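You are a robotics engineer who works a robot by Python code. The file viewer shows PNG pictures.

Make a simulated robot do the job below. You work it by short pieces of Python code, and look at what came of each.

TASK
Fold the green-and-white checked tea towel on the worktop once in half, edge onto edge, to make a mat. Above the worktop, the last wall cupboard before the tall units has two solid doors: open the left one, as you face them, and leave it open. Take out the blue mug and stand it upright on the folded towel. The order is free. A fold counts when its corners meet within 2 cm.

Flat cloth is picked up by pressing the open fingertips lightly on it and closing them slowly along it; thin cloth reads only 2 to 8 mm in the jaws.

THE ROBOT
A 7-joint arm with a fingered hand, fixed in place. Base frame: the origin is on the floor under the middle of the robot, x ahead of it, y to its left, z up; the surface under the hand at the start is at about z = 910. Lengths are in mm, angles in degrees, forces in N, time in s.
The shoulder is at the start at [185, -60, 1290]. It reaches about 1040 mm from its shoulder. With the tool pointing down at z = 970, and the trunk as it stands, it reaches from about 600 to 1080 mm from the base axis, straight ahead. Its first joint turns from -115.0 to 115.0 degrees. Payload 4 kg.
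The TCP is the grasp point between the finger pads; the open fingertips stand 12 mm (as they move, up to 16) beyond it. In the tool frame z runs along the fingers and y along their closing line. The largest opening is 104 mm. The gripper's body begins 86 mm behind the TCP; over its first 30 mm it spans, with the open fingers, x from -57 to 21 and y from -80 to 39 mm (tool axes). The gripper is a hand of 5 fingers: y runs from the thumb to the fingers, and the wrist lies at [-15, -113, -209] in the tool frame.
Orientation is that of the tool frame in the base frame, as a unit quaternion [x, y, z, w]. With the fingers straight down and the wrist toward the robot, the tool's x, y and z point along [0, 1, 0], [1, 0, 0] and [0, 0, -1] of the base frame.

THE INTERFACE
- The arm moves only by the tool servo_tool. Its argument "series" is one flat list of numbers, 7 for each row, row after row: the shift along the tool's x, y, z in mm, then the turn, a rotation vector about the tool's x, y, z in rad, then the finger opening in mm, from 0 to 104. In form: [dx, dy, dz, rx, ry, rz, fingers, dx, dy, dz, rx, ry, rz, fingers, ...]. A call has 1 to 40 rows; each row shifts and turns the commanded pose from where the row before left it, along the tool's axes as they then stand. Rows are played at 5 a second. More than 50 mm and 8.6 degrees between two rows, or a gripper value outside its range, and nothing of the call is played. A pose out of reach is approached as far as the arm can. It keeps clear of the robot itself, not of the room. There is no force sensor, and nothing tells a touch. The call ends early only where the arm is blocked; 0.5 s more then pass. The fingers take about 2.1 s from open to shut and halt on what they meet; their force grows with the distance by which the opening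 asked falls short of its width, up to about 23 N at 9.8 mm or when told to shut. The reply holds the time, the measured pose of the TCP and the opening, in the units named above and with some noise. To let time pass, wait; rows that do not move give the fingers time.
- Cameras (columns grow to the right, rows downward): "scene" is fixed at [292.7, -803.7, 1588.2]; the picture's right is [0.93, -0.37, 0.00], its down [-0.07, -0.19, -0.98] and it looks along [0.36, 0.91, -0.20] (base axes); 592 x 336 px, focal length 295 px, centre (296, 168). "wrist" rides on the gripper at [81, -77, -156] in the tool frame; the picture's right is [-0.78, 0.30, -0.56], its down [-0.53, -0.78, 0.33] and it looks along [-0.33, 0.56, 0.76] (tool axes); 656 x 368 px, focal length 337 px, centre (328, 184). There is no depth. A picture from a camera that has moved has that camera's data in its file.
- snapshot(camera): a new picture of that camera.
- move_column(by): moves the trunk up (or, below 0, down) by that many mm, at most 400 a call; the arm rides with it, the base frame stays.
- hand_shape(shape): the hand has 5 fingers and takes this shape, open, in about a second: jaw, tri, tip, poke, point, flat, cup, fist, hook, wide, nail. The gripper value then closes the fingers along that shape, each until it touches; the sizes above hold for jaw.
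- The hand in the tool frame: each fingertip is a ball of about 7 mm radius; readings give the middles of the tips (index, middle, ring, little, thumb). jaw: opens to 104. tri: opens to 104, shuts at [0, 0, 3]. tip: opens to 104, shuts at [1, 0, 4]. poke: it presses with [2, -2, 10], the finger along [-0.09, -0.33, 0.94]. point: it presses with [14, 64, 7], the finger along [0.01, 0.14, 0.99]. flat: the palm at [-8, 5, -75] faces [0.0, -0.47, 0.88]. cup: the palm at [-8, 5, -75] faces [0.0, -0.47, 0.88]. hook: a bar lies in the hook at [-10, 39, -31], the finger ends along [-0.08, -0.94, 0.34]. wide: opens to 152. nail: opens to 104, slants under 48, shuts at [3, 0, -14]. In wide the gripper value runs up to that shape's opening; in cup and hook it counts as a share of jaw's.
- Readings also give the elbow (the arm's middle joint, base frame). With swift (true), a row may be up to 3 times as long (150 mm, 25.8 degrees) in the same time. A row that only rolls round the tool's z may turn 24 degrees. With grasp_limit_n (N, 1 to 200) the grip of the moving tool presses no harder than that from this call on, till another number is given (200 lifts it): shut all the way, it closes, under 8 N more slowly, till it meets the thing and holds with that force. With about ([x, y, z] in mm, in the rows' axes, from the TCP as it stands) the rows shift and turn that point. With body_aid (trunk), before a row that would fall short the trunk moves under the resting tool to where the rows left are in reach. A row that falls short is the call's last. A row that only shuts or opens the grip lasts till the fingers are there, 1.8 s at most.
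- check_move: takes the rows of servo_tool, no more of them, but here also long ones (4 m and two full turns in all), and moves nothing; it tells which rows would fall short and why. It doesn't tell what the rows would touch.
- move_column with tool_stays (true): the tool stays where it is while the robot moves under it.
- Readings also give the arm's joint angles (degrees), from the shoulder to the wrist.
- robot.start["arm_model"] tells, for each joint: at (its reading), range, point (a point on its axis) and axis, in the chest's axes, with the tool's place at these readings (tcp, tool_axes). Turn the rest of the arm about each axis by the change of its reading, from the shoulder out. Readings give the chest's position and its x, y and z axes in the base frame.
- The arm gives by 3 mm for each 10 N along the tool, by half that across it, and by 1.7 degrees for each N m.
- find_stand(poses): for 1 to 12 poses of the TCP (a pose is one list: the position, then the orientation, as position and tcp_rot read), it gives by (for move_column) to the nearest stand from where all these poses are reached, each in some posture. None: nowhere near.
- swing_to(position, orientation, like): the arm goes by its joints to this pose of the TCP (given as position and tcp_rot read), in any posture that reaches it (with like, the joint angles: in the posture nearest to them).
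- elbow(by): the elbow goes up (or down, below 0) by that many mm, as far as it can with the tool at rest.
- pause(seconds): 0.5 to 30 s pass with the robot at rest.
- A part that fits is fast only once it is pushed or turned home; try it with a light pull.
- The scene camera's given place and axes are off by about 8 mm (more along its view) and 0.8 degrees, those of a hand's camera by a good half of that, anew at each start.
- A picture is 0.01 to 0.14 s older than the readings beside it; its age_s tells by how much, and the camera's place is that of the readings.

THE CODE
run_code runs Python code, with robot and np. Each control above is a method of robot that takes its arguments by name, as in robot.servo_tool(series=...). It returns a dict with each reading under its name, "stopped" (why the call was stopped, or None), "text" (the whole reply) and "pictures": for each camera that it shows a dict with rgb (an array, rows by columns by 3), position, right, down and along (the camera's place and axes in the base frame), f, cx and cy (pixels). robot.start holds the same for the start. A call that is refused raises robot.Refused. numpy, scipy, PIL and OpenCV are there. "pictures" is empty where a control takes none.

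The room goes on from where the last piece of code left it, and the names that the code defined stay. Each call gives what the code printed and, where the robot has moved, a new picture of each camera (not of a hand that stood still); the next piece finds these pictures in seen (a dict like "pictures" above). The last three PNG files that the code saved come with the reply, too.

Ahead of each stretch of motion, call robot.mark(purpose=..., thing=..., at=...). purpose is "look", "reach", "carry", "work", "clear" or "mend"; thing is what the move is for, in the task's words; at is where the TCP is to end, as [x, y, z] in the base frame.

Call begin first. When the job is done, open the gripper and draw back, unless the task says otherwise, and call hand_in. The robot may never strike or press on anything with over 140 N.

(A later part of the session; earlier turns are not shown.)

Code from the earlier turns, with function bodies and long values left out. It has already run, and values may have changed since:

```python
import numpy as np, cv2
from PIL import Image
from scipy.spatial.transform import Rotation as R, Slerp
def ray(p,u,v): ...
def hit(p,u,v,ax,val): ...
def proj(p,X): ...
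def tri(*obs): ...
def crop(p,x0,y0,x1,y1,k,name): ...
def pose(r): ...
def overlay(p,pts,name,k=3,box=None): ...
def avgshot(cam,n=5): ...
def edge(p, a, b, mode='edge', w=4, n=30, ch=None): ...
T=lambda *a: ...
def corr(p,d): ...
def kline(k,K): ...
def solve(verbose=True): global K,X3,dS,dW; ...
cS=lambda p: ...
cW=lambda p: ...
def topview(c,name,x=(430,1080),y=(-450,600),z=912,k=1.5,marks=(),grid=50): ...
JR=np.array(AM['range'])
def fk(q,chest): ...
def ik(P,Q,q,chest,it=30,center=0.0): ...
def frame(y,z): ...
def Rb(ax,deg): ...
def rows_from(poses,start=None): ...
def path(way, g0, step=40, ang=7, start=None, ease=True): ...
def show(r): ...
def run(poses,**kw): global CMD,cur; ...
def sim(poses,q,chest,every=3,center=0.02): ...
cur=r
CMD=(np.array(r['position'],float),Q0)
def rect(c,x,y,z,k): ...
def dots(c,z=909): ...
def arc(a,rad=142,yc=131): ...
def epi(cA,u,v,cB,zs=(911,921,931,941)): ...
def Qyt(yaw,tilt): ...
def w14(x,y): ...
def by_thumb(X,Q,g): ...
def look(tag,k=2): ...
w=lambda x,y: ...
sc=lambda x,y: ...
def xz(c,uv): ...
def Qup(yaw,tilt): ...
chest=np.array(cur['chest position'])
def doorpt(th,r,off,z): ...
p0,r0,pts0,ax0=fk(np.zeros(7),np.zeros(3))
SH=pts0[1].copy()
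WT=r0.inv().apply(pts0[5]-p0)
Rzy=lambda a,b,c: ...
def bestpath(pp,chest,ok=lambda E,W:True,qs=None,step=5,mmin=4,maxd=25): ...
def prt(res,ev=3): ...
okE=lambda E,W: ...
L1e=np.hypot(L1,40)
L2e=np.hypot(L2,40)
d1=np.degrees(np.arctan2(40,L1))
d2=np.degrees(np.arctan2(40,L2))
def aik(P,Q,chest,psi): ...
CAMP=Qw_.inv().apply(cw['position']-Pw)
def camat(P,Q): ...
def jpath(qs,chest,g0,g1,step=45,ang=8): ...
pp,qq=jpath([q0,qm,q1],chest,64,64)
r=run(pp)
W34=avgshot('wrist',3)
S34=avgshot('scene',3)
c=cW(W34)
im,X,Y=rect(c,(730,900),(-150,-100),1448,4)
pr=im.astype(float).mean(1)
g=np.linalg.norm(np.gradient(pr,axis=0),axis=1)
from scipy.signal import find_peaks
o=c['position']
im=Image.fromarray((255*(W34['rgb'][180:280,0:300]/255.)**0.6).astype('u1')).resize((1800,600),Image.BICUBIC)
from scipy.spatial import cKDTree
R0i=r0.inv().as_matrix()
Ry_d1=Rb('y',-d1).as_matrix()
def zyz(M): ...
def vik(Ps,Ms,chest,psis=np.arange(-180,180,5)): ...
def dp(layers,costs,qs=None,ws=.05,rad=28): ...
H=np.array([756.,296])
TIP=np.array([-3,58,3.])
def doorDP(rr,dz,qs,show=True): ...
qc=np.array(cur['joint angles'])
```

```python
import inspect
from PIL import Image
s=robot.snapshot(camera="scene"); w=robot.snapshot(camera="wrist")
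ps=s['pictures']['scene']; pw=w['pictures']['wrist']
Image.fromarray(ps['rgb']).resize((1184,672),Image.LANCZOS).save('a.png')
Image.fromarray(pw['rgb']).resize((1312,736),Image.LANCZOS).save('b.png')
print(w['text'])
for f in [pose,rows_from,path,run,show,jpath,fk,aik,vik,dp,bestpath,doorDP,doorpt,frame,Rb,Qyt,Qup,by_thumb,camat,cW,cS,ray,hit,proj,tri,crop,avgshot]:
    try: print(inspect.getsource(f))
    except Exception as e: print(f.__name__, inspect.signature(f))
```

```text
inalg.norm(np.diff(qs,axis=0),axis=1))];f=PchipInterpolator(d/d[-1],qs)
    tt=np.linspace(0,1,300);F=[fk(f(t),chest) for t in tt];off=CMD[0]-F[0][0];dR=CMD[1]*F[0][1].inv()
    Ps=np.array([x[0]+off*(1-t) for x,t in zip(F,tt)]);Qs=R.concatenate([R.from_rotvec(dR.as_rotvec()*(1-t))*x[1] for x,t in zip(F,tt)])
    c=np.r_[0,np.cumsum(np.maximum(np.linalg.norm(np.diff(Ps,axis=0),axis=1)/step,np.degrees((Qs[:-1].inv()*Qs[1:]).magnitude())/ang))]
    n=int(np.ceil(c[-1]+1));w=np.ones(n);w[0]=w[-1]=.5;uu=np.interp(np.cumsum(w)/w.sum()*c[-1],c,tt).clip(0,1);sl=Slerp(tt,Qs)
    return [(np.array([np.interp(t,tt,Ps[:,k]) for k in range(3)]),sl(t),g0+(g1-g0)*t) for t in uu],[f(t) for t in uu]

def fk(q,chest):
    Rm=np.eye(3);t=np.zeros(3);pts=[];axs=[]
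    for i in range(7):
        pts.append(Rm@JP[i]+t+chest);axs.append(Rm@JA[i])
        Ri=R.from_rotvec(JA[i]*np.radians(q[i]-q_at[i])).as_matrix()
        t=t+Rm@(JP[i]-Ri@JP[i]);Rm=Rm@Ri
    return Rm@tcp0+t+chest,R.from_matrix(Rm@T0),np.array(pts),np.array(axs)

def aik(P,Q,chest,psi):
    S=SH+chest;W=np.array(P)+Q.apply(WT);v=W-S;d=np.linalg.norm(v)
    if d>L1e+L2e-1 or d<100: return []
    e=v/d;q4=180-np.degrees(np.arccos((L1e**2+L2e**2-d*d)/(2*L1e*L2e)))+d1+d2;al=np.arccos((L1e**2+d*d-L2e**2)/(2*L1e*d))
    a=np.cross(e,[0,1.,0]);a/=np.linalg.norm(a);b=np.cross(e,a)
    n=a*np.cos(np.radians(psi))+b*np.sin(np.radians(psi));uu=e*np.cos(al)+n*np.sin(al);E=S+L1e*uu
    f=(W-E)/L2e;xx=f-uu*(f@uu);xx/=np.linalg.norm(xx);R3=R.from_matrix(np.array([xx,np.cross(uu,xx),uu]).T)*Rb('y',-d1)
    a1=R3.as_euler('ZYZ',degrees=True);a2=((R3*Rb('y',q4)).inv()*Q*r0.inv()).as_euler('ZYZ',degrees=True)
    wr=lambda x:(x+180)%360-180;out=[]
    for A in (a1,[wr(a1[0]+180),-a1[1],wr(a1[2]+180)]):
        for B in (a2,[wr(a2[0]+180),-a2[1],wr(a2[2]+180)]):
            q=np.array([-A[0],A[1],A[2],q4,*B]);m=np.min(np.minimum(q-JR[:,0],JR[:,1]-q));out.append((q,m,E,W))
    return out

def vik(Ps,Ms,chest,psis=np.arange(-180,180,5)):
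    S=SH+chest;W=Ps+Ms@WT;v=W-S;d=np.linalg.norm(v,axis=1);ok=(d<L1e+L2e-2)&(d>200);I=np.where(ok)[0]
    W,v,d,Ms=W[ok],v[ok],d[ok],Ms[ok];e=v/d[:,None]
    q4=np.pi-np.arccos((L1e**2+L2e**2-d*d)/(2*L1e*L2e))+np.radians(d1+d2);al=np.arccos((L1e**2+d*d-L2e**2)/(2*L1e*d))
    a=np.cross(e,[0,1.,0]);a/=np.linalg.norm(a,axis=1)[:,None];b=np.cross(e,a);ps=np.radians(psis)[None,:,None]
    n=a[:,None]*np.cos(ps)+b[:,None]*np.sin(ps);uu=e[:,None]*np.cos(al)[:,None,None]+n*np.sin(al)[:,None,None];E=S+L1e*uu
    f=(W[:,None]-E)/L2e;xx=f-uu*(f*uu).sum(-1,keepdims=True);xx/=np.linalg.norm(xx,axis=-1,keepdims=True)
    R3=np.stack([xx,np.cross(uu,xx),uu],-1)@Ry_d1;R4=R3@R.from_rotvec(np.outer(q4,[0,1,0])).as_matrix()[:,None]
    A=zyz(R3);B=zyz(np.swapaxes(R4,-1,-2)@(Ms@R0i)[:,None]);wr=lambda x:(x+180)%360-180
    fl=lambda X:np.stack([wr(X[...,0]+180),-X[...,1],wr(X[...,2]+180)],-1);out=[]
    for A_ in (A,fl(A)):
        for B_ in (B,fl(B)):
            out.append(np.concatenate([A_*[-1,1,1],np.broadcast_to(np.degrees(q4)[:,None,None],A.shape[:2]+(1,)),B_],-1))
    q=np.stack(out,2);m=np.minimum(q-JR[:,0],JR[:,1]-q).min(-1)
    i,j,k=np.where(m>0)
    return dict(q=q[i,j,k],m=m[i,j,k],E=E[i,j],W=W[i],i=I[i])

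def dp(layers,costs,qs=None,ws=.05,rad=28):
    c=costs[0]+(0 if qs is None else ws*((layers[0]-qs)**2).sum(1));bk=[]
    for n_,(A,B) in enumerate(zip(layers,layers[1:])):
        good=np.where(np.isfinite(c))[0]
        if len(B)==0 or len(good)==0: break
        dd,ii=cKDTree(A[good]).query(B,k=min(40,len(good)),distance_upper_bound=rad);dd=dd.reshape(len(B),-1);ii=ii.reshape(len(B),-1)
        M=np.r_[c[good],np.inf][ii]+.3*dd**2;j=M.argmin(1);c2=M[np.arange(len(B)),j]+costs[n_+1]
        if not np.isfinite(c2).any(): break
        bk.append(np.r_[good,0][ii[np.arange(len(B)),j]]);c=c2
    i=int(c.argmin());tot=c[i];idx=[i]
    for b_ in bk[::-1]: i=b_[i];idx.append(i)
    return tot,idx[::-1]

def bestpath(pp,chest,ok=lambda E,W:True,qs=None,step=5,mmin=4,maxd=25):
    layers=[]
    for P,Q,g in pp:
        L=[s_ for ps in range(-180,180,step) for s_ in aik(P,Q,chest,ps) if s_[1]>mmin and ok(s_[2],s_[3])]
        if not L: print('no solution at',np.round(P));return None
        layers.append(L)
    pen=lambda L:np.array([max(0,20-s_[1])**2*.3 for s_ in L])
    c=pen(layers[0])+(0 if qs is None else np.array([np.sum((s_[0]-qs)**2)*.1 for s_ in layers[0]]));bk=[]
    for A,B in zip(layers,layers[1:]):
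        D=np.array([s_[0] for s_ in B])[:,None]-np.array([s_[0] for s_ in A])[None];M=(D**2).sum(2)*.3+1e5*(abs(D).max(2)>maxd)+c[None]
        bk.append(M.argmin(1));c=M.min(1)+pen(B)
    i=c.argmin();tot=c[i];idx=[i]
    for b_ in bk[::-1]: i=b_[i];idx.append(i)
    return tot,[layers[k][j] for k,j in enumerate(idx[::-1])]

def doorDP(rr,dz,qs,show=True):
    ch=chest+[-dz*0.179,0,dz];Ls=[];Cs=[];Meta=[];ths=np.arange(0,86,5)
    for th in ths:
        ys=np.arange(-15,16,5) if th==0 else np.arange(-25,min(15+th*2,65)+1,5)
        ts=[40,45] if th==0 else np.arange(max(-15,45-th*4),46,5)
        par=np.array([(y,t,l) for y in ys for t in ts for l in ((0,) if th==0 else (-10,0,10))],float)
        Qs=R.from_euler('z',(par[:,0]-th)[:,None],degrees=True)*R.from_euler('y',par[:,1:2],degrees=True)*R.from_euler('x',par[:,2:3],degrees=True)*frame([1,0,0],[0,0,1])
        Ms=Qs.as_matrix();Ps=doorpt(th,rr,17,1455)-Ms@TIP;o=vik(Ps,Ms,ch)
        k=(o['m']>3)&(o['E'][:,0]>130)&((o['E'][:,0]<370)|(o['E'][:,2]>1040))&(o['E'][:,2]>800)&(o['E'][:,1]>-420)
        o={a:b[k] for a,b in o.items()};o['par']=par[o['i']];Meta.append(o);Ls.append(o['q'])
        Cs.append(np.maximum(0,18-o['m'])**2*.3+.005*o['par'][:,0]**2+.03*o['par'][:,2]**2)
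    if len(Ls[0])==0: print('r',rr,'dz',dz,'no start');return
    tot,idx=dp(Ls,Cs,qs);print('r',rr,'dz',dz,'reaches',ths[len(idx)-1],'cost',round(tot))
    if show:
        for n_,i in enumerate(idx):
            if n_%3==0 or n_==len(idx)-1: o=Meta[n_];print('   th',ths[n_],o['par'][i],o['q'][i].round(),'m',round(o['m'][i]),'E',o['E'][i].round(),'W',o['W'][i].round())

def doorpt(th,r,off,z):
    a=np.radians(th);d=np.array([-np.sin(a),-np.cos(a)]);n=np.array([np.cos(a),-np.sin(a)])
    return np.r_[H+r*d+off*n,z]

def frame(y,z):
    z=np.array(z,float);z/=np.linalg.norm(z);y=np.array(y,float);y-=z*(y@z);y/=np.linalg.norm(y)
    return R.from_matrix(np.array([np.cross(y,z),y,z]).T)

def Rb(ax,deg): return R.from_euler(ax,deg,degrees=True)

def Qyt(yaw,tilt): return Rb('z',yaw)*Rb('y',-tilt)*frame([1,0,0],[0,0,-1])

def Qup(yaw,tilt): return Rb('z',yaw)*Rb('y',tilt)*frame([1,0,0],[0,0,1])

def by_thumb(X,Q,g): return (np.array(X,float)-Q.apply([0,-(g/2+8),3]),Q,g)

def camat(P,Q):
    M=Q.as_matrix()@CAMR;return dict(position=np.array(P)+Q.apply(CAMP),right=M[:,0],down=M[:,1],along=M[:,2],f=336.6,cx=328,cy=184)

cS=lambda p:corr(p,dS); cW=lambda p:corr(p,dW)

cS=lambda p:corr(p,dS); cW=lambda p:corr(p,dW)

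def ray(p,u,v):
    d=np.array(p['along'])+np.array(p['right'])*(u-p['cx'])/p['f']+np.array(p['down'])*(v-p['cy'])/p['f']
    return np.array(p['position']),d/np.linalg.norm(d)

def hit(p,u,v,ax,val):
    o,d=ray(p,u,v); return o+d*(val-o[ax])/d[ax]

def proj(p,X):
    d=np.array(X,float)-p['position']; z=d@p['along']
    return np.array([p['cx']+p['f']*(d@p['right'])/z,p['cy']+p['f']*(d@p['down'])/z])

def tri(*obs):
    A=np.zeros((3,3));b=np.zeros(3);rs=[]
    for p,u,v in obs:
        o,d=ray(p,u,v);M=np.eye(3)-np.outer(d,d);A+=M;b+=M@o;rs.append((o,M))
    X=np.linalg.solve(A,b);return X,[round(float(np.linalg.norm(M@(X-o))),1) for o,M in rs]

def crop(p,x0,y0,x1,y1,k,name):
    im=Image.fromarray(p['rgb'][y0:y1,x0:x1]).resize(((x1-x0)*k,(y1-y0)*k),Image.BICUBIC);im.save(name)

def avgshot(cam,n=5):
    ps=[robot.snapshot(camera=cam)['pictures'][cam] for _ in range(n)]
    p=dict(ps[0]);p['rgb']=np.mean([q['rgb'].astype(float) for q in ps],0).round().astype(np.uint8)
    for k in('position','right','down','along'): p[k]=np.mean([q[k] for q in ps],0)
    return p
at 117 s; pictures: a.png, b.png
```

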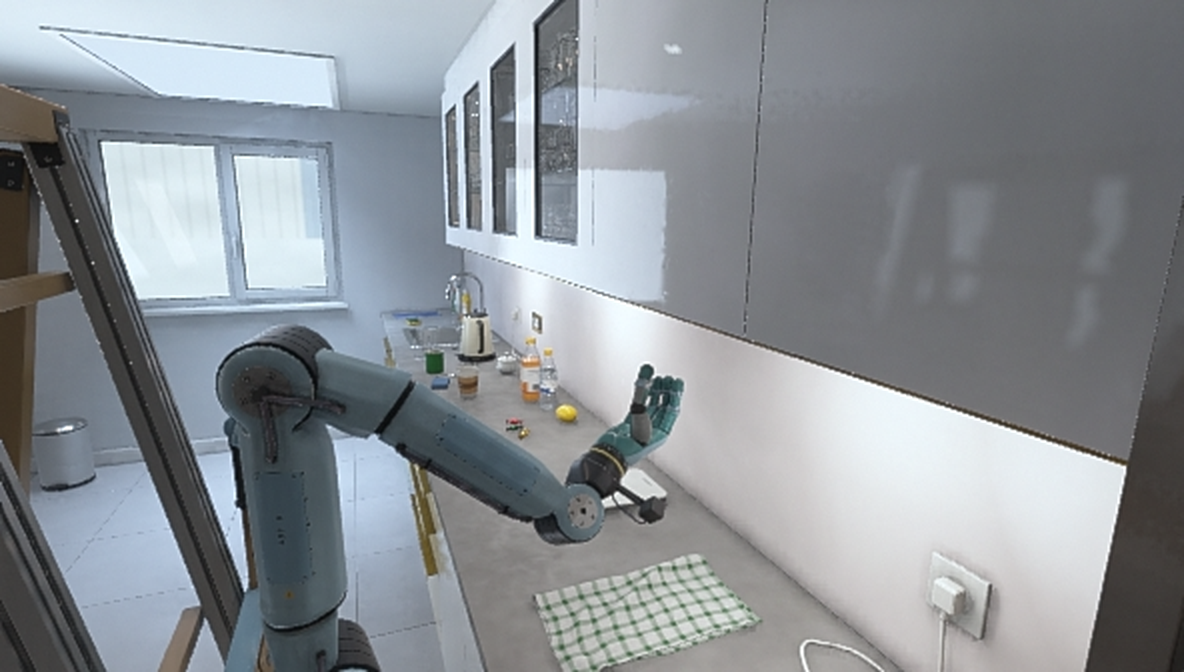

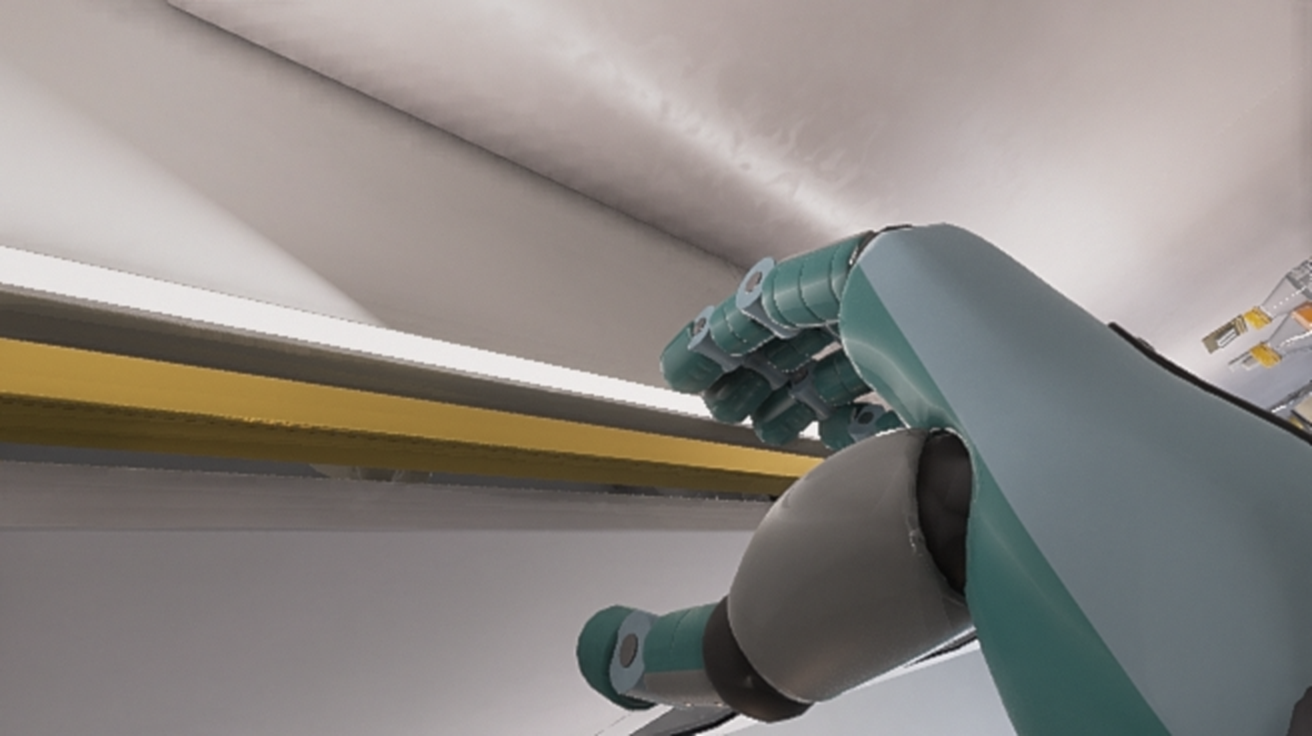

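```python
print(w['text'][:1500])
print(JR, SH, WT, L1e, L2e, TIP, H, CAMP, chest)
print(CMD[0],CMD[1].as_quat())
print(robot.start.keys())
print(robot.start['arm_model'])
```

```text
taken
[[-112.  112.]
 [ -18.  155.]
 [-147.  147.]
 [   2.  147.]
 [-164.  164.]
 [-115.  115.]
 [-172.  172.]] [ -0.7 -60.3   0.4] [ -15.  -113.5 -209.2] 425.9164817681493 378.1590471809678 [-3. 58.  3.] [756. 296.] [  81.3  -73.2 -148.1] [240.7  -0.1 989.9]
[ 711.8  -70.2 1365.4] [-0.2  0.1 -0.5  0.8]
dict_keys(['stopped', 'text', 'clock', 'position', 'tcp_rot', 'finger_gap', 'shape', 'fingertips', 'joint angles', 'elbow', 'trunk travel left (down, up)', 'chest position', 'chest axes', 'pictures', 'arm_model'])
{'at': [-62.14, 3.6, -5.13, 73.6, -30.37, 81.87, 55.81], 'range': [[-112.0, 112.0], [-18.0, 155.0], [-147.0, 147.0], [2.0, 147.0], [-164.0, 164.0], [-115.0, 115.0], [-172.0, 172.0]], 'point': [[-0.6, -60.3, -99.6], [-0.7, -60.3, 0.4], [3.0, -53.3, 127.4], [33.3, -3.3, 421.1], [92.0, 87.8, 486.9], [227.4, 297.2, 543.8], [269.5, 297.2, 487.9]], 'axis': [[0.0005, 0.0002, -1.0], [-0.8841, 0.4673, -0.0004], [0.0288, 0.0553, 0.9981], [-0.8389, 0.5442, -0.0059], [0.5295, 0.8187, 0.2223], [-0.6602, 0.5623, -0.498], [0.6022, 0.0, -0.7983]], 'slides': [False, False, False, False, False, False, False], 'tcp': [341.0, 312.2, 334.6], 'tool_axes': [[0.0002, 1.0, 0.0002], [1.0, -0.0002, 0.0005], [0.0005, 0.0002, -1.0]]}
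at 117 s; pictures: none, as the robot has not moved
```

```python
pw=cW(avgshot('wrist',6)); P,Q=pose(cur)
crop(pw,270,90,520,368,4,'a.png')
def totool(p,P,Q): 
    return dict(position=Q.inv().apply(p['position']-P),right=Q.inv().apply(p['right']),down=Q.inv().apply(p['down']),along=Q.inv().apply(p['along']),f=p['f'],cx=p['cx'],cy=p['cy'])
ct=totool(pw,P,Q)
print(cur['fingertips'])
for nm,uv,x in [('tip',(345,182),6),('DIP',(350.5,163),14),('PIP',(377,141),15),('MCP',(440,122),15),('thumbtip',(303,325),0),('thumbIP',(315,326),9)]:
    print(nm,hit(ct,*uv,0,x).round(1))
TIPj=TIP.copy()
def doorDP2(rr,dz,qs,tip,t0,show=True,thmax=85):
    ch=chest+[-dz*0.179,0,dz];Ls=[];Cs=[];Meta=[];ths=np.arange(0,thmax+1,5)
    for th in ths:
        ys=np.arange(-15,16,5) if th==0 else np.arange(-25,min(15+th*2,60)+1,5)
        ts=[t0-5,t0] if th==0 else np.arange(max(-25,t0-th*4),t0+1,5)
        par=np.array([(y,t,l) for y in ys for t in ts for l in ((0,) if th==0 else (-20,-10,0,10,20))],float)
        Qs=R.from_euler('z',(par[:,0]-th)[:,None],degrees=True)*R.from_euler('y',par[:,1:2],degrees=True)*R.from_euler('x',par[:,2:3],degrees=True)*frame([1,0,0],[0,0,1])
        Ms=Qs.as_matrix();Ps=doorpt(th,rr,17,1455)-Ms@tip;o=vik(Ps,Ms,ch)
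        k=(o['m']>3)&(o['E'][:,0]>130)&((o['E'][:,0]<370)|(o['E'][:,2]>1040))&(o['E'][:,2]>800)&(o['E'][:,1]>-420)
        o={a:b[k] for a,b in o.items()};o['par']=par[o['i']];Meta.append(o);Ls.append(o['q'])
        Cs.append(np.maximum(0,18-o['m'])**2*.3+.005*o['par'][:,0]**2+.03*o['par'][:,2]**2)
    if len(Ls[0])==0: print('r',rr,'dz',dz,'no start');return
    tot,idx=dp(Ls,Cs,qs);print('r',rr,'dz',dz,'reaches',ths[len(idx)-1],'cost',round(tot))
    if show:
        for n_,i in enumerate(idx):
            if n_%3==0 or n_==len(idx)-1: o=Meta[n_];print('   th',ths[n_],o['par'][i],o['q'][i].round(),'m',round(o['m'][i]),'E',o['E'][i].round(),'W',o['W'][i].round())
qn=np.array(cur['joint angles'])
import time;t=time.time()
for dz in (0,-100,-200):
    doorDP2(330,dz,qn,np.array([-3,83,-12.]),30)
    print(time.time()-t)
```

```text
[[6.7, 39.0, 4.4], [-10.3, 38.8, 3.5], [-27.3, 38.8, 1.3], [-43.9, 42.5, -12.3], [-1.0, -39.8, 2.7]]
tip [ 6.  39.3  2.8]
DIP [ 14.   41.7 -11.7]
PIP [ 15.   45.1 -34.3]
MCP [ 15.   30.6 -77.1]
thumbtip [  0.  -44.1   6.7]
thumbIP [  9.  -48.  -20.4]
r 330 dz 0 reaches 85 cost 2030
   th 0 [-15.  30.   0.] [ -96.   54. -134.  116.  150.   27.   76.] m 13 E [ 236.  270. 1260.] W [ 516.   47. 1382.]
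   th 15 [-15.  30.  10.] [-102.   64. -136.  114.  154.   -5.   76.] m 10 E [ 188.  304. 1205.] W [ 479.  146. 1387.]
   th 30 [-25.  25.  10.] [ -98.   74. -135.  107.  149.  -33.   78.] m 12 E [ 214.  341. 1131.] W [ 495.  241. 1364.]
   th 45 [-25.  25.  10.] [ -99.   77. -134.   99.  147.  -54.   70.] m 13 E [ 208.  346. 1113.] W [ 489.  310. 1364.]
   th 60 [-20.  20.  10.] [-100.   80. -132.   94.  140.  -67.   67.] m 12 E [ 199.  352. 1090.] W [ 481.  371. 1342.]
   th 75 [-15.   5.  10.] [ -98.   89. -132.   94.  130.  -68.   66.] m 14 E [ 211.  363. 1027.] W [ 488.  407. 1281.]
   th 85 [-10.  -5.  10.] [ -98.   93. -132.   95.  123.  -67.   66.] m 14 E [213. 365. 996.] W [ 490.  425. 1246.]
4.383010387420654
r 330 dz -100 reaches 85 cost 2181
   th 0 [-15.  25.   0.] [ -99.   48. -138.  106.  148.   22.   74.] m 9 E [ 239.  234. 1197.] W [ 524.   45. 1359.]
   th 15 [-25.  25.  10.] [ -98.   59. -136.   97.  145.  -20.   79.] m 11 E [ 237.  287. 1136.] W [ 518.  175. 1364.]
   th 30 [-25.  25.  10.] [-100.   63. -137.   93.  144.  -39.   72.] m 10 E [ 221.  303. 1110.] W [ 495.  241. 1364.]
   th 45 [-25.  25.  10.] [-100.   65. -135.   85.  141.  -58.   65.] m 12 E [ 224.  312. 1094.] W [ 489.  310. 1364.]
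   th 60 [-25.  25.  10.] [ -96.   65. -132.   73.  135.  -78.   56.] m 15 E [ 247.  314. 1093.] W [ 502.  379. 1364.]
   th 75 [-10.  20.  10.] [ -98.   69. -133.   67.  135.  -81.   51.] m 14 E [ 236.  327. 1067.] W [ 466.  448. 1342.]
   th 85 [-5. 10. 10.] [ -96.   74. -133.   68.  129.  -79.   51.] m 14 E [ 244.  340. 1034.] W [ 475.  477. 1300.]
8.600615501403809
r 330 dz -200 reaches 85 cost 2522
   th 0 [-15.  25.   0.] [-106.   37. -140.   89.  114.   11.   98.] m 6 E [ 238.  171. 1146.] W [ 524.   45. 1359.]
   th 15 [-25.  20.  10.] [-101.   48. -135.   84.  130.  -26.   84.] m 11 E [ 246.  235. 1095.] W [ 525.  169. 1342.]
   th 30 [-25.  20.  10.] [-103.   52. -136.   80.  131.  -43.   73.] m 9 E [ 234.  255. 1074.] W [ 500.  233. 1342.]
   th 45 [-25.  20.  10.] [-101.   54. -133.   72.  129.  -61.   64.] m 11 E [ 242.  267. 1060.] W [ 492.  302. 1342.]
   th 60 [-20.  20.  10.] [ -98.   56. -131.   61.  127.  -75.   53.] m 14 E [ 257.  275. 1052.] W [ 481.  371. 1342.]
   th 75 [-10.  15.  10.] [ -97.   58. -129.   53.  124.  -81.   47.] m 15 E [ 267.  287. 1036.] W [ 467.  437. 1320.]
   th 85 [-5.  5. 10.] [ -96.   63. -130.   56.  118.  -76.   47.] m 16 E [ 269.  308. 1004.] W [ 475.  463. 1281.]
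12.97898817062378
at 117 s; pictures: a.png
```

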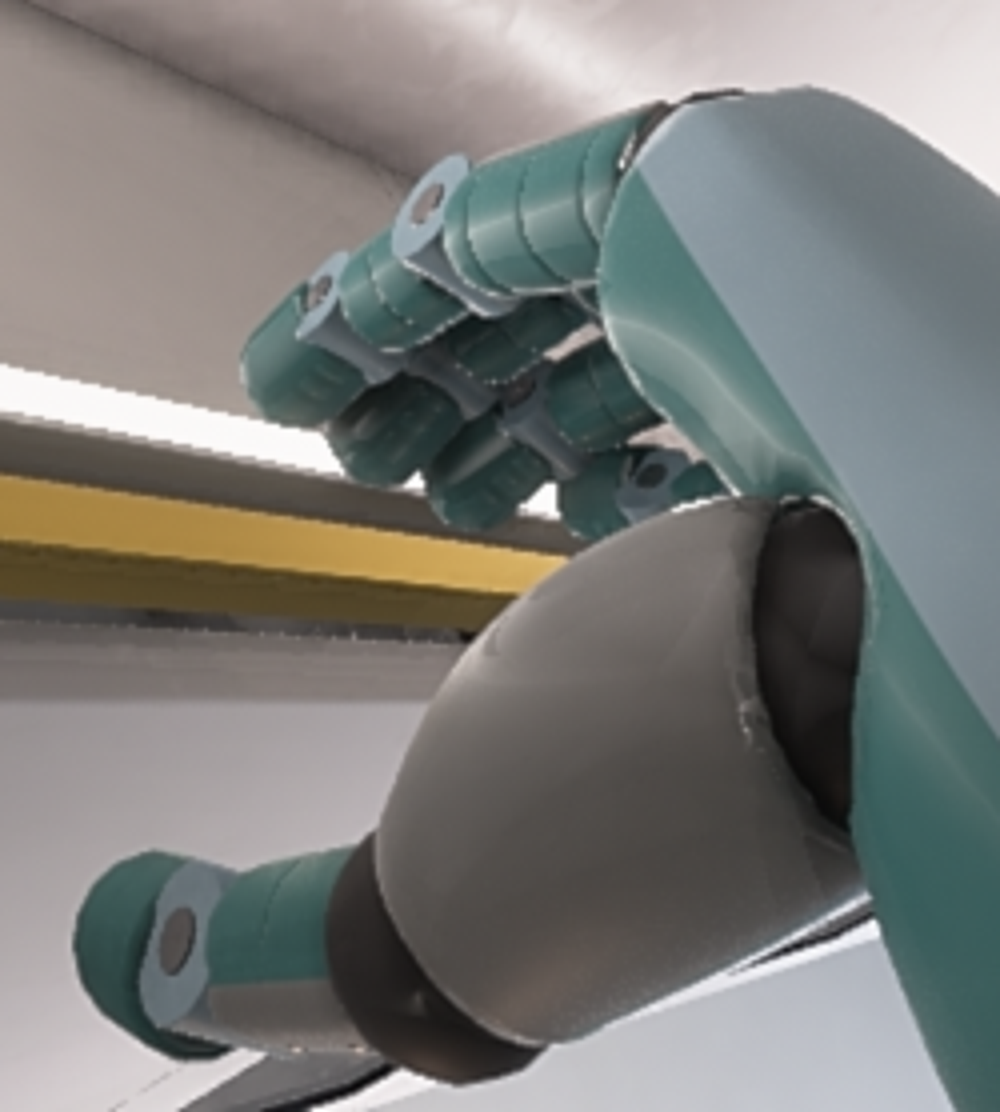

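```python
def doorDP3(rf,dz,qs,tip,t0,show=True,thmax=85,ymax=70,Ey=120):
    ch=chest+[-dz*0.179,0,dz];Ls=[];Cs=[];Meta=[];ths=np.arange(0,thmax+1,5)
    for th in ths:
        ys=np.arange(-15,16,5) if th==0 else np.arange(-25,min(15+th*2,ymax)+1,5)
        ts=[t0-5,t0,t0+5] if th==0 else np.arange(max(-25,t0-th*4),t0+6,5)
        par=np.array([(y,t,l) for y in ys for t in ts for l in ((0,) if th==0 else (-20,-10,0,10,20))],float)
        Qs=R.from_euler('z',(par[:,0]-th)[:,None],degrees=True)*R.from_euler('y',par[:,1:2],degrees=True)*R.from_euler('x',par[:,2:3],degrees=True)*frame([1,0,0],[0,0,1])
        Ms=Qs.as_matrix();Ps=doorpt(th,rf(th),17,1455)-Ms@tip;o=vik(Ps,Ms,ch)
        k=(o['m']>3)&(o['E'][:,0]>130)&((o['E'][:,0]<370)|(o['E'][:,2]>1040))&(o['E'][:,2]>800)&(o['E'][:,1]>-420)&(o['E'][:,1]<Ey)
        o={a:b[k] for a,b in o.items()};o['par']=par[o['i']];Meta.append(o);Ls.append(o['q'])
        Cs.append(np.maximum(0,18-o['m'])**2*.3+.005*o['par'][:,0]**2+.03*o['par'][:,2]**2)
    if len(Ls[0])==0: print('dz',dz,'no start');return
    tot,idx=dp(Ls,Cs,qs);print('r',rf(0),rf(85),'dz',dz,'reaches',ths[len(idx)-1],'cost',round(tot))
    if show:
        for n_,i in enumerate(idx):
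            if n_%3==0 or n_==len(idx)-1: o=Meta[n_];print('   th',ths[n_],o['par'][i],o['q'][i].round(),'m',round(o['m'][i]),'E',o['E'][i].round(),'W',o['W'][i].round())
for tip,t0,nm in ((np.array([-3,83,-12.]),28,'wide'),(np.array([-3,58,3.]),45,'jaw')):
  for dz in (0,-150):
    for r_ in (220,330):
        print(nm,end=' ');doorDP3(lambda th:r_,dz,qn,tip,t0)
```

```text
wide r 220 220 dz 0 reaches 85 cost 2445
   th 0 [-15.  33.   0.] [-56. -10. -15. 108.  60. -63. 112.] m 8 E [ 231.  -93. 1415.] W [ 513.  158. 1397.]
   th 15 [-20.  20.   0.] [-57.  -1. -10. 109.  56. -93. 109.] m 17 E [ 263.  -37. 1415.] W [ 516.  234. 1337.]
   th 30 [ 5. 30. 10.] [-65.  -6.  -7. 107.  68. -96. 108.] m 12 E [ 241.  -70. 1416.] W [ 439.  251. 1387.]
   th 45 [15. 30.  0.] [ -71.   -7.   -4.  108.   68. -101.   98.] m 11 E [ 239.  -74. 1416.] W [ 386.  273. 1382.]
   th 60 [ 30.  25. -10.] [ -82.   -8.   -7.  112.   64. -102.   90.] m 10 E [ 242.  -80. 1416.] W [ 337.  282. 1360.]
   th 75 [60. 30.  0.] [ -88.   -7.   -6.  108.   68. -101.   97.] m 11 E [ 244.  -70. 1416.] W [ 291.  304. 1382.]
   th 85 [ 60.  20. -20.] [-90.  -5.  -7. 112.  61. -98.  83.] m 13 E [ 245.  -54. 1416.] W [ 288.  314. 1344.]
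wide r 330 330 dz 0 reaches 85 cost 3425
   th 0 [-15.  23.   0.] [-34. -15. -11. 120.  37. -59. 135.] m 3 E [ 186. -107. 1410.] W [ 527.   44. 1350.]
   th 15 [-25.   5.   0.] [-21.  -7.  10. 124.  41. -98. 123.] m 11 E [ 228.  -58. 1416.] W [ 532.  119. 1276.]
   th 30 [-20.  20.   0.] [ -22.  -11.   25.  118.   64. -104.  103.] m 7 E [ 193.  -61. 1414.] W [ 453.  203. 1337.]
   th 45 [ 0. 25.  0.] [ -26.  -15.   34.  116.   73. -107.   97.] m 3 E [ 161.  -75. 1409.] W [ 358.  244. 1359.]
   th 60 [25. 30.  0.] [ -35.  -14.   41.  111.   79. -111.   92.] m 4 E [ 162.  -83. 1408.] W [ 265.  280. 1382.]
   th 75 [ 45.  30. -10.] [ -33.  -12.   54.  107.   79. -108.   84.] m 6 E [ 169.  -67. 1410.] W [ 198.  309. 1383.]
   th 85 [ 65.  30. -10.] [ -36.   -8.   58.  105.   77. -107.   85.] m 8 E [ 189.  -55. 1413.] W [ 169.  321. 1383.]
wide r 220 220 dz -150 reaches 85 cost 1992
   th 0 [-10.  33.   0.] [ -7. -13.  23.  87.  82. -40.  91.] m 5 E [ 207.  -52. 1262.] W [ 507.  135. 1397.]
   th 15 [-5. 30. 10.] [-17.  -8.  29.  84.  74. -72.  93.] m 10 E [ 238.  -49. 1265.] W [ 481.  213. 1387.]
   th 30 [-10.  25.   0.] [-17.  -3.  40.  84.  63. -92.  79.] m 15 E [ 269.  -33. 1265.] W [ 468.  274. 1359.]
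   th 45 [ 5. 10.  0.] [-16.  -5.  42.  96.  50. -97.  86.] m 13 E [ 249.  -37. 1265.] W [ 446.  284. 1295.]
   th 60 [30. 20.  0.] [-26.  -6.  44.  90.  60. -96.  80.] m 12 E [ 240.  -43. 1265.] W [ 362.  308. 1337.]
   th 75 [55. 30.  0.] [-27.  -3.  55.  80.  67. -96.  74.] m 15 E [ 253.  -31. 1265.] W [ 299.  326. 1382.]
   th 85 [ 65.  30. -10.] [-29.  -2.  57.  79.  68. -92.  66.] m 16 E [ 257.  -28. 1265.] W [ 278.  331. 1383.]
wide r 330 330 dz -150 reaches 85 cost 4168
   th 0 [-15.  23.   0.] [ 66.  39. 138.  99.  36. -76.  75.] m 9 E [ 391. -270. 1190.] W [ 527.   44. 1350.]
   th 15 [-20.   0.   0.] [ 59.  40. 130. 111.   5. -97.  70.] m 17 E [ 423. -259. 1184.] W [ 533.   95. 1258.]
   th 30 [-10. -15.   0.] [ 52.  46. 132. 120. -15. -99.  54.] m 15 E [ 467. -271. 1152.] W [ 507.  100. 1214.]
   th 45 [ -5. -25.   0.] [ 45.  46. 130. 123. -27. -99.  36.] m 16 E [ 491. -245. 1152.] W [ 483.  131. 1193.]
   th 60 [ 15. -25.   0.] [ 25.  48. 129. 122. -31. -98.  22.] m 17 E [ 550. -160. 1143.] W [ 420.  192. 1193.]
   th 75 [ 45. -25.   0.] [  7.  47. 124. 118. -33. -98.  24.] m 17 E [ 566.  -65. 1144.] W [ 366.  252. 1193.]
   th 85 [ 60. -25.   0.] [ -3.  47. 118. 113. -35. -98.  27.] m 17 E [ 561.   -8. 1144.] W [ 348.  301. 1193.]
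jaw r 220 220 dz 0 reaches 85 cost 1987
   th 0 [-5. 50.  0.] [ -8. -15.  19. 104.  89. -31.  95.] m 3 E [ 167.  -58. 1410.] W [ 502.  112. 1450.]
   th 15 [-15.  50.   0.] [ -5.  -7.  39.  96.  91. -74.  92.] m 11 E [ 216.  -37. 1415.] W [ 485.  226. 1450.]
   th 30 [ 0. 50. 10.] [ -5.  -4.  49.  93.  91. -92.  97.] m 14 E [ 231.  -31. 1415.] W [ 452.  274. 1453.]
   th 45 [10. 50.  0.] [ -2.  -8.  57.  95.  94. -94.  90.] m 10 E [ 203.  -28. 1413.] W [ 396.  295. 1450.]
   th 60 [ 20.  45. -10.] [  -1.   -6.   67.   97.   89. -100.   86.] m 12 E [ 208.  -24. 1413.] W [ 351.  326. 1427.]
   th 75 [ 45.  50. -10.] [ -7.  -6.  68.  93.  93. -97.  84.] m 12 E [ 205.  -27. 1413.] W [ 300.  337. 1451.]
   th 85 [ 55.  50. -20.] [-11.  -6.  68.  92.  94. -93.  77.] m 12 E [ 207.  -29. 1414.] W [ 277.  340. 1456.]
jaw r 330 330 dz 0 reaches 85 cost 4602
   th 0 [-15.  40.   0.] [ 60.  48. 133. 113.  43. -89.  79.] m 14 E [ 413. -301. 1296.] W [ 517.   47. 1403.]
   th 15 [ 0. 10.  0.] [ 51.  65. 131. 133.   0. -99.  70.] m 14 E [ 499. -331. 1193.] W [ 491.   38. 1276.]
   th 30 [ 5. -5.  0.] [  41.   68.  126.  139.  -24. -107.   51.] m 8 E [ 548. -289. 1174.] W [ 473.   77. 1229.]
   th 45 [  5. -20.   0.] [  34.   68.  119.  139.  -46. -104.   30.] m 8 E [ 581. -245. 1167.] W [ 475.  117. 1197.]
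   th 60 [ 10. -25.   0.] [  22.   66.  116.  137.  -54. -103.   10.] m 10 E [ 607. -167. 1178.] W [ 446.  174. 1190.]
   th 75 [ 25. -25.   0.] [  4.  70. 113. 131. -60. -99.  -2.] m 16 E [ 634.  -49. 1151.] W [ 409.  252. 1190.]
   th 85 [ 40. -25.   0.] [ -5.  70. 110. 125. -62. -99.   0.] m 16 E [ 628.   14. 1149.] W [ 391.  305. 1190.]
jaw r 220 220 dz -150 reaches 85 cost 1725
   th 0 [ 0. 45.  0.] [-20. -14.   8.  84. 111. -30.  64.] m 4 E [ 204.  -77. 1261.] W [ 502.   88. 1426.]
   th 15 [-5. 45.  0.] [-24. -10.  20.  80.  94. -64.  72.] m 8 E [ 228.  -63. 1264.] W [ 465.  183. 1426.]
   th 30 [-5. 45.  0.] [-31.  -2.  28.  73.  82. -92.  70.] m 16 E [ 274.  -34. 1265.] W [ 445.  262. 1426.]
   th 45 [10. 30.  0.] [-18.  -7.  44.  87.  71. -93.  80.] m 11 E [ 240.  -40. 1265.] W [ 411.  284. 1357.]
   th 60 [30. 35.  0.] [ -29.   -3.   45.   81.   72. -100.   74.] m 15 E [ 256.  -34. 1265.] W [ 353.  313. 1380.]
   th 75 [ 50.  40. -10.] [-35.  -4.  47.  77.  78. -95.  65.] m 14 E [ 251.  -36. 1265.] W [ 295.  313. 1404.]
   th 85 [ 70.  40. -10.] [-32.  -6.  50.  78.  83. -86.  67.] m 12 E [ 234.  -45. 1265.] W [ 274.  305. 1404.]
jaw r 330 330 dz -150 reaches 85 cost 2052
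   th 0 [-15.  50.   0.] [-19. -13.   4.  80. 115. -42.  57.] m 5 E [ 209.  -77. 1262.] W [ 513.   48. 1450.]
   th 15 [-25.  50.   0.] [-20.  -9.  20.  75.  94. -80.  67.] m 9 E [ 235.  -57. 1265.] W [ 486.  157. 1450.]
   th 30 [-20.  50.   0.] [ -32.   -6.   22.   73.   84. -102.   66.] m 12 E [ 251.  -53. 1266.] W [ 440.  218. 1450.]
   th 45 [ 5. 50.  0.] [ -41.  -11.   27.   76.   84. -107.   64.] m 7 E [ 222.  -75. 1264.] W [ 333.  235. 1450.]
   th 60 [ 25.  50. -10.] [ -42.  -11.   39.   74.   86. -108.   57.] m 7 E [ 213.  -75. 1263.] W [ 242.  252. 1451.]
   th 75 [ 55.  50. -10.] [ -45.   -8.   49.   71.   86. -106.   58.] m 9 E [ 223.  -62. 1264.] W [ 178.  264. 1451.]
   th 85 [ 70.  50. -20.] [-47.  -7.  52.  70.  91. -99.  52.] m 11 E [ 225.  -59. 1264.] W [ 156.  260. 1456.]
at 117 s; pictures: none, as the robot has not moved
```

```python
def seg(a,b,r0_,r1_,n): 
    t=np.linspace(0,1,n)[:,None];return np.c_[np.array(a)*(1-t)+np.array(b)*t,r0_*(1-t)+r1_*t]
def handmodel(tips):
    tips=np.array(tips,float);F=[];
    for k in range(4):
        T=tips[k];M=np.array([T[0],31,-77.]) if k<3 else np.array([T[0],28,-85.])
        v=T-M;L=np.linalg.norm(v);e=v/L;nb=np.array([0,e[2],-e[1]])
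        PIP=M+e*L*.53+nb*8;DIP=M+e*L*.81+nb*4
        F.append(np.r_[seg(T,DIP,7,7.5,4),seg(DIP,PIP,7.5,8.5,4)[1:],seg(PIP,M,8.5,11,5)[1:]])
    T=tips[4];C=np.array([-3,-48,-120.]);Mc=C+(T-C)*.42+[0,-14,0];IP=C+(T-C)*.78+[0,-7,0]
    TH=np.r_[seg(T,IP,9,10,4),seg(IP,Mc,10,16,4),seg(Mc,C,18,22,4)]
    PALM=np.r_[[seg([x,25,-82],[x*.7-4,-35,-128],16,24,5) for x in (5,-17,-40)]].reshape(-1,4)
    BACK=np.r_[seg([-15,-45,-135],WT,36,48,5),seg([0,-70,-170],CAMP,14,14,5),[np.r_[CAMP+[6,-8,-12],34]]]
    return F,np.r_[TH,PALM,BACK]
def ddoor(X,th,L=503):
    a=np.radians(th);d=np.array([-np.sin(a),-np.cos(a)]);n=np.array([np.cos(a),-np.sin(a)])
    u=(X[...,:2]-H)@d;v=(X[...,:2]-H)@n
    return np.sqrt(np.maximum(0,np.maximum(-u,u-L))**2+np.maximum(0,abs(v)-9.5)**2+np.maximum(0,1448.8-X[...,2])**2)
WIDE=[[6,83,-12],[-11,83,-12],[-28,83,-16],[-43,76,-35],[0,-84,-14]]
JAW=[[6,59,3],[-11,59,4],[-28,60,0],[-43,57,-19],[0,-60,2]]
def place(Ms,th,rr,HM,up=8):
    F,B=HM;Fa=np.concatenate(F);a=np.radians(th);d=np.array([-np.sin(a),-np.cos(a),0]);n=np.array([np.cos(a),-np.sin(a),0])
    X=np.einsum('nij,kj->nki',Ms,Fa[:,:3]);tp=np.einsum('nij,kj->nki',Ms,np.array([f[0,:3] for f in F]))
    z0=1448.8+up-tp[...,2].max(1);dzz=np.maximum(0,1448.8-(X[...,2]+z0[:,None]))
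    need=np.where(dzz<Fa[:,3],9.5+np.sqrt(np.maximum(0,Fa[:,3]**2-dzz**2))-X@n,-1e9);k=need.argmax(1);v0=need.max(1)
    slope=dzz[np.arange(len(k)),k]/Fa[k,3]
    u0=rr-tp[:,:2].mean(1)@d
    return np.r_[H,0]+u0[:,None]*d+v0[:,None]*n+z0[:,None]*[0,0,1],slope,k//len(F[0])
def Qdoor(par,th):
    par=np.atleast_2d(np.array(par,float))
    return R.from_euler('z',(par[:,0]-th)[:,None],degrees=True)*R.from_euler('y',par[:,1:2],degrees=True)*R.from_euler('x',par[:,2:3],degrees=True)*frame([1,0,0],[0,0,1])
def doorDP4(rf,dz,qs,HM,t0,thmax=85,ymax=60,Ey=120,cl=22):
    ch=chest+[-dz*0.179,0,dz];Ls=[];Cs=[];Meta=[];ths=np.arange(0,thmax+1,5)
    for th in ths:
        ys=np.arange(-15,16,5) if th==0 else np.arange(-25,min(15+th*2,ymax)+1,5)
        ts=[t0-3,t0,t0+3] if th==0 else np.arange(max(-25,t0-th*3),t0+4,5)
        par=np.array([(y,t,l) for y in ys for t in ts for l in ((0,) if th==0 else (-20,-10,0,10,20))],float)
        Ms=Qdoor(par,th).as_matrix();Ps,sl,fi=place(Ms,th,rf(th),HM,up=8 if th>0 else -4)
        B=HM[1];cb=(ddoor(Ps[:,None]+np.einsum('nij,kj->nki',Ms,B[:,:3]),th)-B[:,3]).min(1)
        g=(cb>cl*.7)&((sl<.6)|(th==0));par,Ms,Ps,cb,fi=par[g],Ms[g],Ps[g],cb[g],fi[g]
        o=vik(Ps,Ms,ch)
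        t=np.linspace(0,1,12);FA=o['E'][:,None]*(1-t)[None,:,None]+o['W'][:,None]*t[None,:,None]
        o['cl']=np.minimum((ddoor(FA,th)-(62-17*t)).min(1),cb[o['i']])
        k=(o['m']>3)&(o['E'][:,0]>130)&((o['E'][:,0]<370)|(o['E'][:,2]>1040))&(o['E'][:,2]>800)&(o['E'][:,1]>-420)&(o['E'][:,1]<Ey)&(o['cl']>cl*.7)
        o={a:b[k] for a,b in o.items()};o['par']=par[o['i']];o['P']=Ps[o['i']];o['fi']=fi[o['i']];Meta.append(o);Ls.append(o['q'])
        Cs.append(np.maximum(0,18-o['m'])**2*.3+.005*o['par'][:,0]**2+.03*o['par'][:,2]**2+np.maximum(0,40-o['cl'])**2*.1)
    if len(Ls[0])==0: print('dz',dz,'no start');return
    tot,idx=dp(Ls,Cs,qs);print('r',rf(0),rf(85),'dz',dz,'reaches',ths[len(idx)-1],'cost',round(tot))
    for n_,i in enumerate(idx):
        if n_%3==0 or n_==len(idx)-1: o=Meta[n_];print('   th',ths[n_],o['par'][i],o['q'][i].round(),'m',round(o['m'][i]),'E',o['E'][i].round(),'W',o['W'][i].round(),'cl',round(o['cl'][i]),'f',o['fi'][i])
    return [(ths[n_],Meta[n_]['par'][i],Meta[n_]['q'][i]) for n_,i in enumerate(idx)]
HW=handmodel(WIDE);HJ=handmodel(JAW);sol={}
for HM,t0,nm in ((HW,28,'wide'),(HJ,45,'jaw')):
  for dz,r_ in ((0,200),(0,250),(-200,250)):
        print(nm,end=' ');sol[nm,dz,r_]=doorDP4(lambda th:r_,dz,qn,HM,t0)
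```

```text
wide r 200 200 dz 0 reaches 85 cost 2632
   th 0 [-15.  31.   0.] [-27.  -7.  12. 109.  59. -63. 117.] m 11 E [ 224.  -59. 1416.] W [ 516.  178. 1377.] cl 41 f 0
   th 15 [-15.  23.   0.] [-30.  -1.  17. 107.  58. -87. 110.] m 17 E [ 260.  -36. 1415.] W [ 516.  235. 1352.] cl 28 f 0
   th 30 [-10.  20. -10.] [-25.  -3.  27. 110.  58. -93.  98.] m 15 E [ 246.  -38. 1416.] W [ 474.  254. 1338.] cl 40 f 0
   th 45 [ 10.  10. -10.] [ -9.  -7.  46. 119.  52. -97. 104.] m 11 E [ 215.  -35. 1415.] W [ 432.  251. 1296.] cl 43 f 1
   th 60 [ 25.   0. -20.] [ -4. -10.  52. 125.  45. -96.  98.] m 8 E [ 190.  -32. 1412.] W [ 400.  245. 1264.] cl 43 f 1
   th 75 [ 45.   0. -20.] [-10.  -7.  55. 124.  44. -98.  95.] m 11 E [ 206.  -33. 1414.] W [ 371.  273. 1264.] cl 42 f 1
   th 85 [ 60.   0. -20.] [ -9.  -5.  59. 122.  43. -98.  95.] m 13 E [ 216.  -29. 1414.] W [ 357.  288. 1264.] cl 35 f 1
wide r 250 250 dz 0 reaches 85 cost 2840
   th 0 [-15.  31.   0.] [-25. -11.   8. 113.  56. -57. 121.] m 7 E [ 198.  -74. 1414.] W [ 516.  128. 1377.] cl 41 f 0
   th 15 [-15.  23.   0.] [-21.  -7.  20. 113.  58. -81. 114.] m 11 E [ 219.  -54. 1416.] W [ 503.  187. 1352.] cl 28 f 0
   th 30 [-15.  15. -10.] [-19.  -7.  29. 117.  56. -96. 100.] m 11 E [ 221.  -47. 1416.] W [ 470.  220. 1317.] cl 42 f 0
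   th 45 [  0.  15. -10.] [ -22.   -8.   36.  117.   60. -103.   95.] m 10 E [ 209.  -48. 1415.] W [ 412.  256. 1317.] cl 42 f 0
   th 60 [ 25.   5. -10.] [ -25.  -10.   39.  125.   51. -105.   99.] m 8 E [ 192.  -55. 1413.] W [ 366.  252. 1277.] cl 41 f 2
   th 75 [ 45.  10. -10.] [ -29.   -7.   44.  120.   56. -106.   95.] m 9 E [ 204.  -49. 1415.] W [ 315.  293. 1296.] cl 34 f 2
   th 85 [ 55.  10. -20.] [ -32.   -4.   48.  117.   56. -103.   84.] m 12 E [ 219.  -39. 1415.] W [ 285.  316. 1301.] cl 31 f 1
wide r 250 250 dz -200 reaches 85 cost 2145
   th 0 [-10.  28.   0.] [-16. -14.  13.  86.  75. -38.  94.] m 4 E [ 213.  -69. 1211.] W [ 513.  105. 1363.] cl 47 f 0
   th 15 [-15.  18.   0.] [-20.  -9.  21.  87.  60. -68.  91.] m 9 E [ 242.  -58. 1215.] W [ 511.  182. 1330.] cl 32 f 0
   th 30 [-15.  20. -10.] [-23.  -9.  28.  85.  63. -81.  69.] m 9 E [ 243.  -54. 1215.] W [ 463.  227. 1338.] cl 39 f 0
   th 45 [-10.  15. -10.] [-22.  -4.  39.  84.  53. -97.  60.] m 14 E [ 269.  -36. 1215.] W [ 443.  285. 1317.] cl 43 f 0
   th 60 [ 10.  10. -10.] [ -29.   -4.   41.   87.   48. -100.   59.] m 14 E [ 264.  -37. 1215.] W [ 388.  311. 1296.] cl 43 f 1
   th 75 [ 25. -10. -10.] [-17.  -5.  51.  97.  32. -98.  62.] m 13 E [ 256.  -34. 1215.] W [ 402.  315. 1228.] cl 54 f 2
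   th 85 [ 35. -20. -10.] [-16.  -2.  52.  99.  21. -98.  60.] m 16 E [ 275.  -28. 1215.] W [ 417.  322. 1204.] cl 61 f 2
jaw r 200 200 dz 0 reaches 85 cost 2383
   th 0 [-5. 48.  0.] [-17. -13.  15. 106.  81. -38. 102.] m 5 E [ 180.  -68. 1412.] W [ 500.  132. 1430.] cl 46 f 0
   th 15 [-5. 35. 10.] [-10.  -4.  35. 104.  72. -78. 114.] m 14 E [ 237.  -37. 1416.] W [ 500.  232. 1384.] cl 34 f 0
   th 30 [ 0. 20.  0.] [ -1.  -4.  48. 114.  59. -92. 114.] m 14 E [ 233.  -31. 1415.] W [ 477.  241. 1315.] cl 52 f 0
   th 45 [15. 10.  0.] [  19.   -5.   71.  119.   52. -101.  117.] m 13 E [ 232.  -18. 1414.] W [ 459.  252. 1277.] cl 56 f 2
   th 60 [ 25.   5. -10.] [  22.   -9.   76.  122.   51. -100.  108.] m 9 E [ 204.   -4. 1411.] W [ 426.  262. 1260.] cl 38 f 2
   th 75 [ 40.   5. -10.] [  36.  -10.   96.  118.   54. -103.  104.] m 8 E [ 203.   16. 1408.] W [ 401.  302. 1260.] cl 39 f 2
   th 85 [ 50.   5. -10.] [  46.  -13.  106.  115.   57. -102.  103.] m 5 E [ 193.   42. 1401.] W [ 390.  333. 1260.] cl 21 f 2
jaw r 250 250 dz 0 reaches 85 cost 2540
   th 0 [-15.  48.   0.] [ -4. -13.  25. 105.  85. -43. 100.] m 5 E [ 178.  -47. 1412.] W [ 512.  129. 1430.] cl 43 f 0
   th 15 [-15.  35.  10.] [ 10.  -5.  51. 104.  75. -83. 112.] m 13 E [ 231.  -27. 1415.] W [ 515.  221. 1384.] cl 27 f 0
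   th 30 [-15.  30.   0.] [ 17.  -5.  65. 107.  73. -97. 103.] m 13 E [ 228.  -19. 1414.] W [ 481.  257. 1358.] cl 40 f 0
   th 45 [ 0. 20.  0.] [  25.  -10.   77.  113.   70. -103.  106.] m 8 E [ 197.    2. 1409.] W [ 437.  279. 1315.] cl 52 f 0
   th 60 [15. 20.  0.] [  32.  -13.   90.  110.   74. -107.  103.] m 5 E [ 180.   25. 1403.] W [ 395.  324. 1315.] cl 49 f 2
   th 75 [ 30.  15. -10.] [  30.  -13.   96.  112.   70. -107.   93.] m 5 E [ 177.   22. 1403.] W [ 348.  342. 1296.] cl 37 f 2
   th 85 [ 50.  15. -10.] [  24.  -10.   96.  112.   67. -105.   95.] m 8 E [ 183.    8. 1407.] W [ 315.  345. 1296.] cl 18 f 2
jaw r 250 250 dz -200 reaches 85 cost 1793
   th 0 [-5. 42.  0.] [ -7. -14.  16.  79. 114. -31.  61.] m 4 E [ 208.  -58. 1211.] W [ 503.   82. 1402.] cl 54 f 0
   th 15 [-15.  40. -10.] [-16. -11.  24.  75.  94. -60.  61.] m 7 E [ 231.  -56. 1214.] W [ 475.  160. 1405.] cl 38 f 0
   th 30 [-5. 40.  0.] [-19.  -6.  35.  71.  81. -85.  67.] m 12 E [ 259.  -42. 1215.] W [ 442.  230. 1404.] cl 38 f 0
   th 45 [  0.  35. -10.] [-22.  -6.  42.  74.  73. -95.  59.] m 12 E [ 255.  -40. 1215.] W [ 394.  270. 1382.] cl 42 f 0
   th 60 [ 10.  15. -10.] [-12.  -7.  54.  87.  56. -99.  63.] m 11 E [ 245.  -34. 1214.] W [ 389.  306. 1296.] cl 51 f 2
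   th 75 [ 25.   0. -10.] [  -3.   -6.   64.   94.   43. -100.   63.] m 12 E [ 248.  -26. 1214.] W [ 391.  323. 1244.] cl 60 f 2
   th 85 [ 40.  -5. -10.] [ -3.  -3.  68.  95.  36. -99.  64.] m 15 E [ 264.  -24. 1214.] W [ 384.  334. 1230.] cl 40 f 2
at 117 s; pictures: none, as the robot has not moved
```

```python
robot.mark(purpose="reach",thing="left cupboard door",at=[700,88,1490])
cur=robot.hand_shape(shape="wide");show(cur)
pw=cW(avgshot('wrist',6)); P,Q=pose(cur);ct=totool(pw,P,Q)
crop(pw,270,60,520,300,4,'a.png')
for t in cur['fingertips']: print(t,proj(ct,t))
```

```text
stopped None t 118.0 pos [712.0, -70.7, 1364.5] gap 149.7 
 q [-11.4, -8.0, -26.2, 133.8, 138.0, 75.6, 33.9] elbow [221.7, -82.2, 1415.9] chest [240.7, -0.3, 990.1] 
 tips [[6.4, 82.6, -12.7], [-11.2, 79.8, -11.1], [-27.0, 80.1, -13.1], [-45.0, 72.9, -31.1], [-0.5, -81.9, -13.9]]
 err [ 0.2 -0.5 -0.9] [ 0.1  0.2 -0.1]
[6.4, 82.6, -12.7] [377.2 121.1]
[-11.2, 79.8, -11.1] [394.1 141. ]
[-27.0, 80.1, -13.1] [413.1 153. ]
[-45.0, 72.9, -31.1] [452.1 166.1]
[-0.5, -81.9, -13.9] [296.9 426.3]
at 118 s; pictures: scene, wrist, a.png
```

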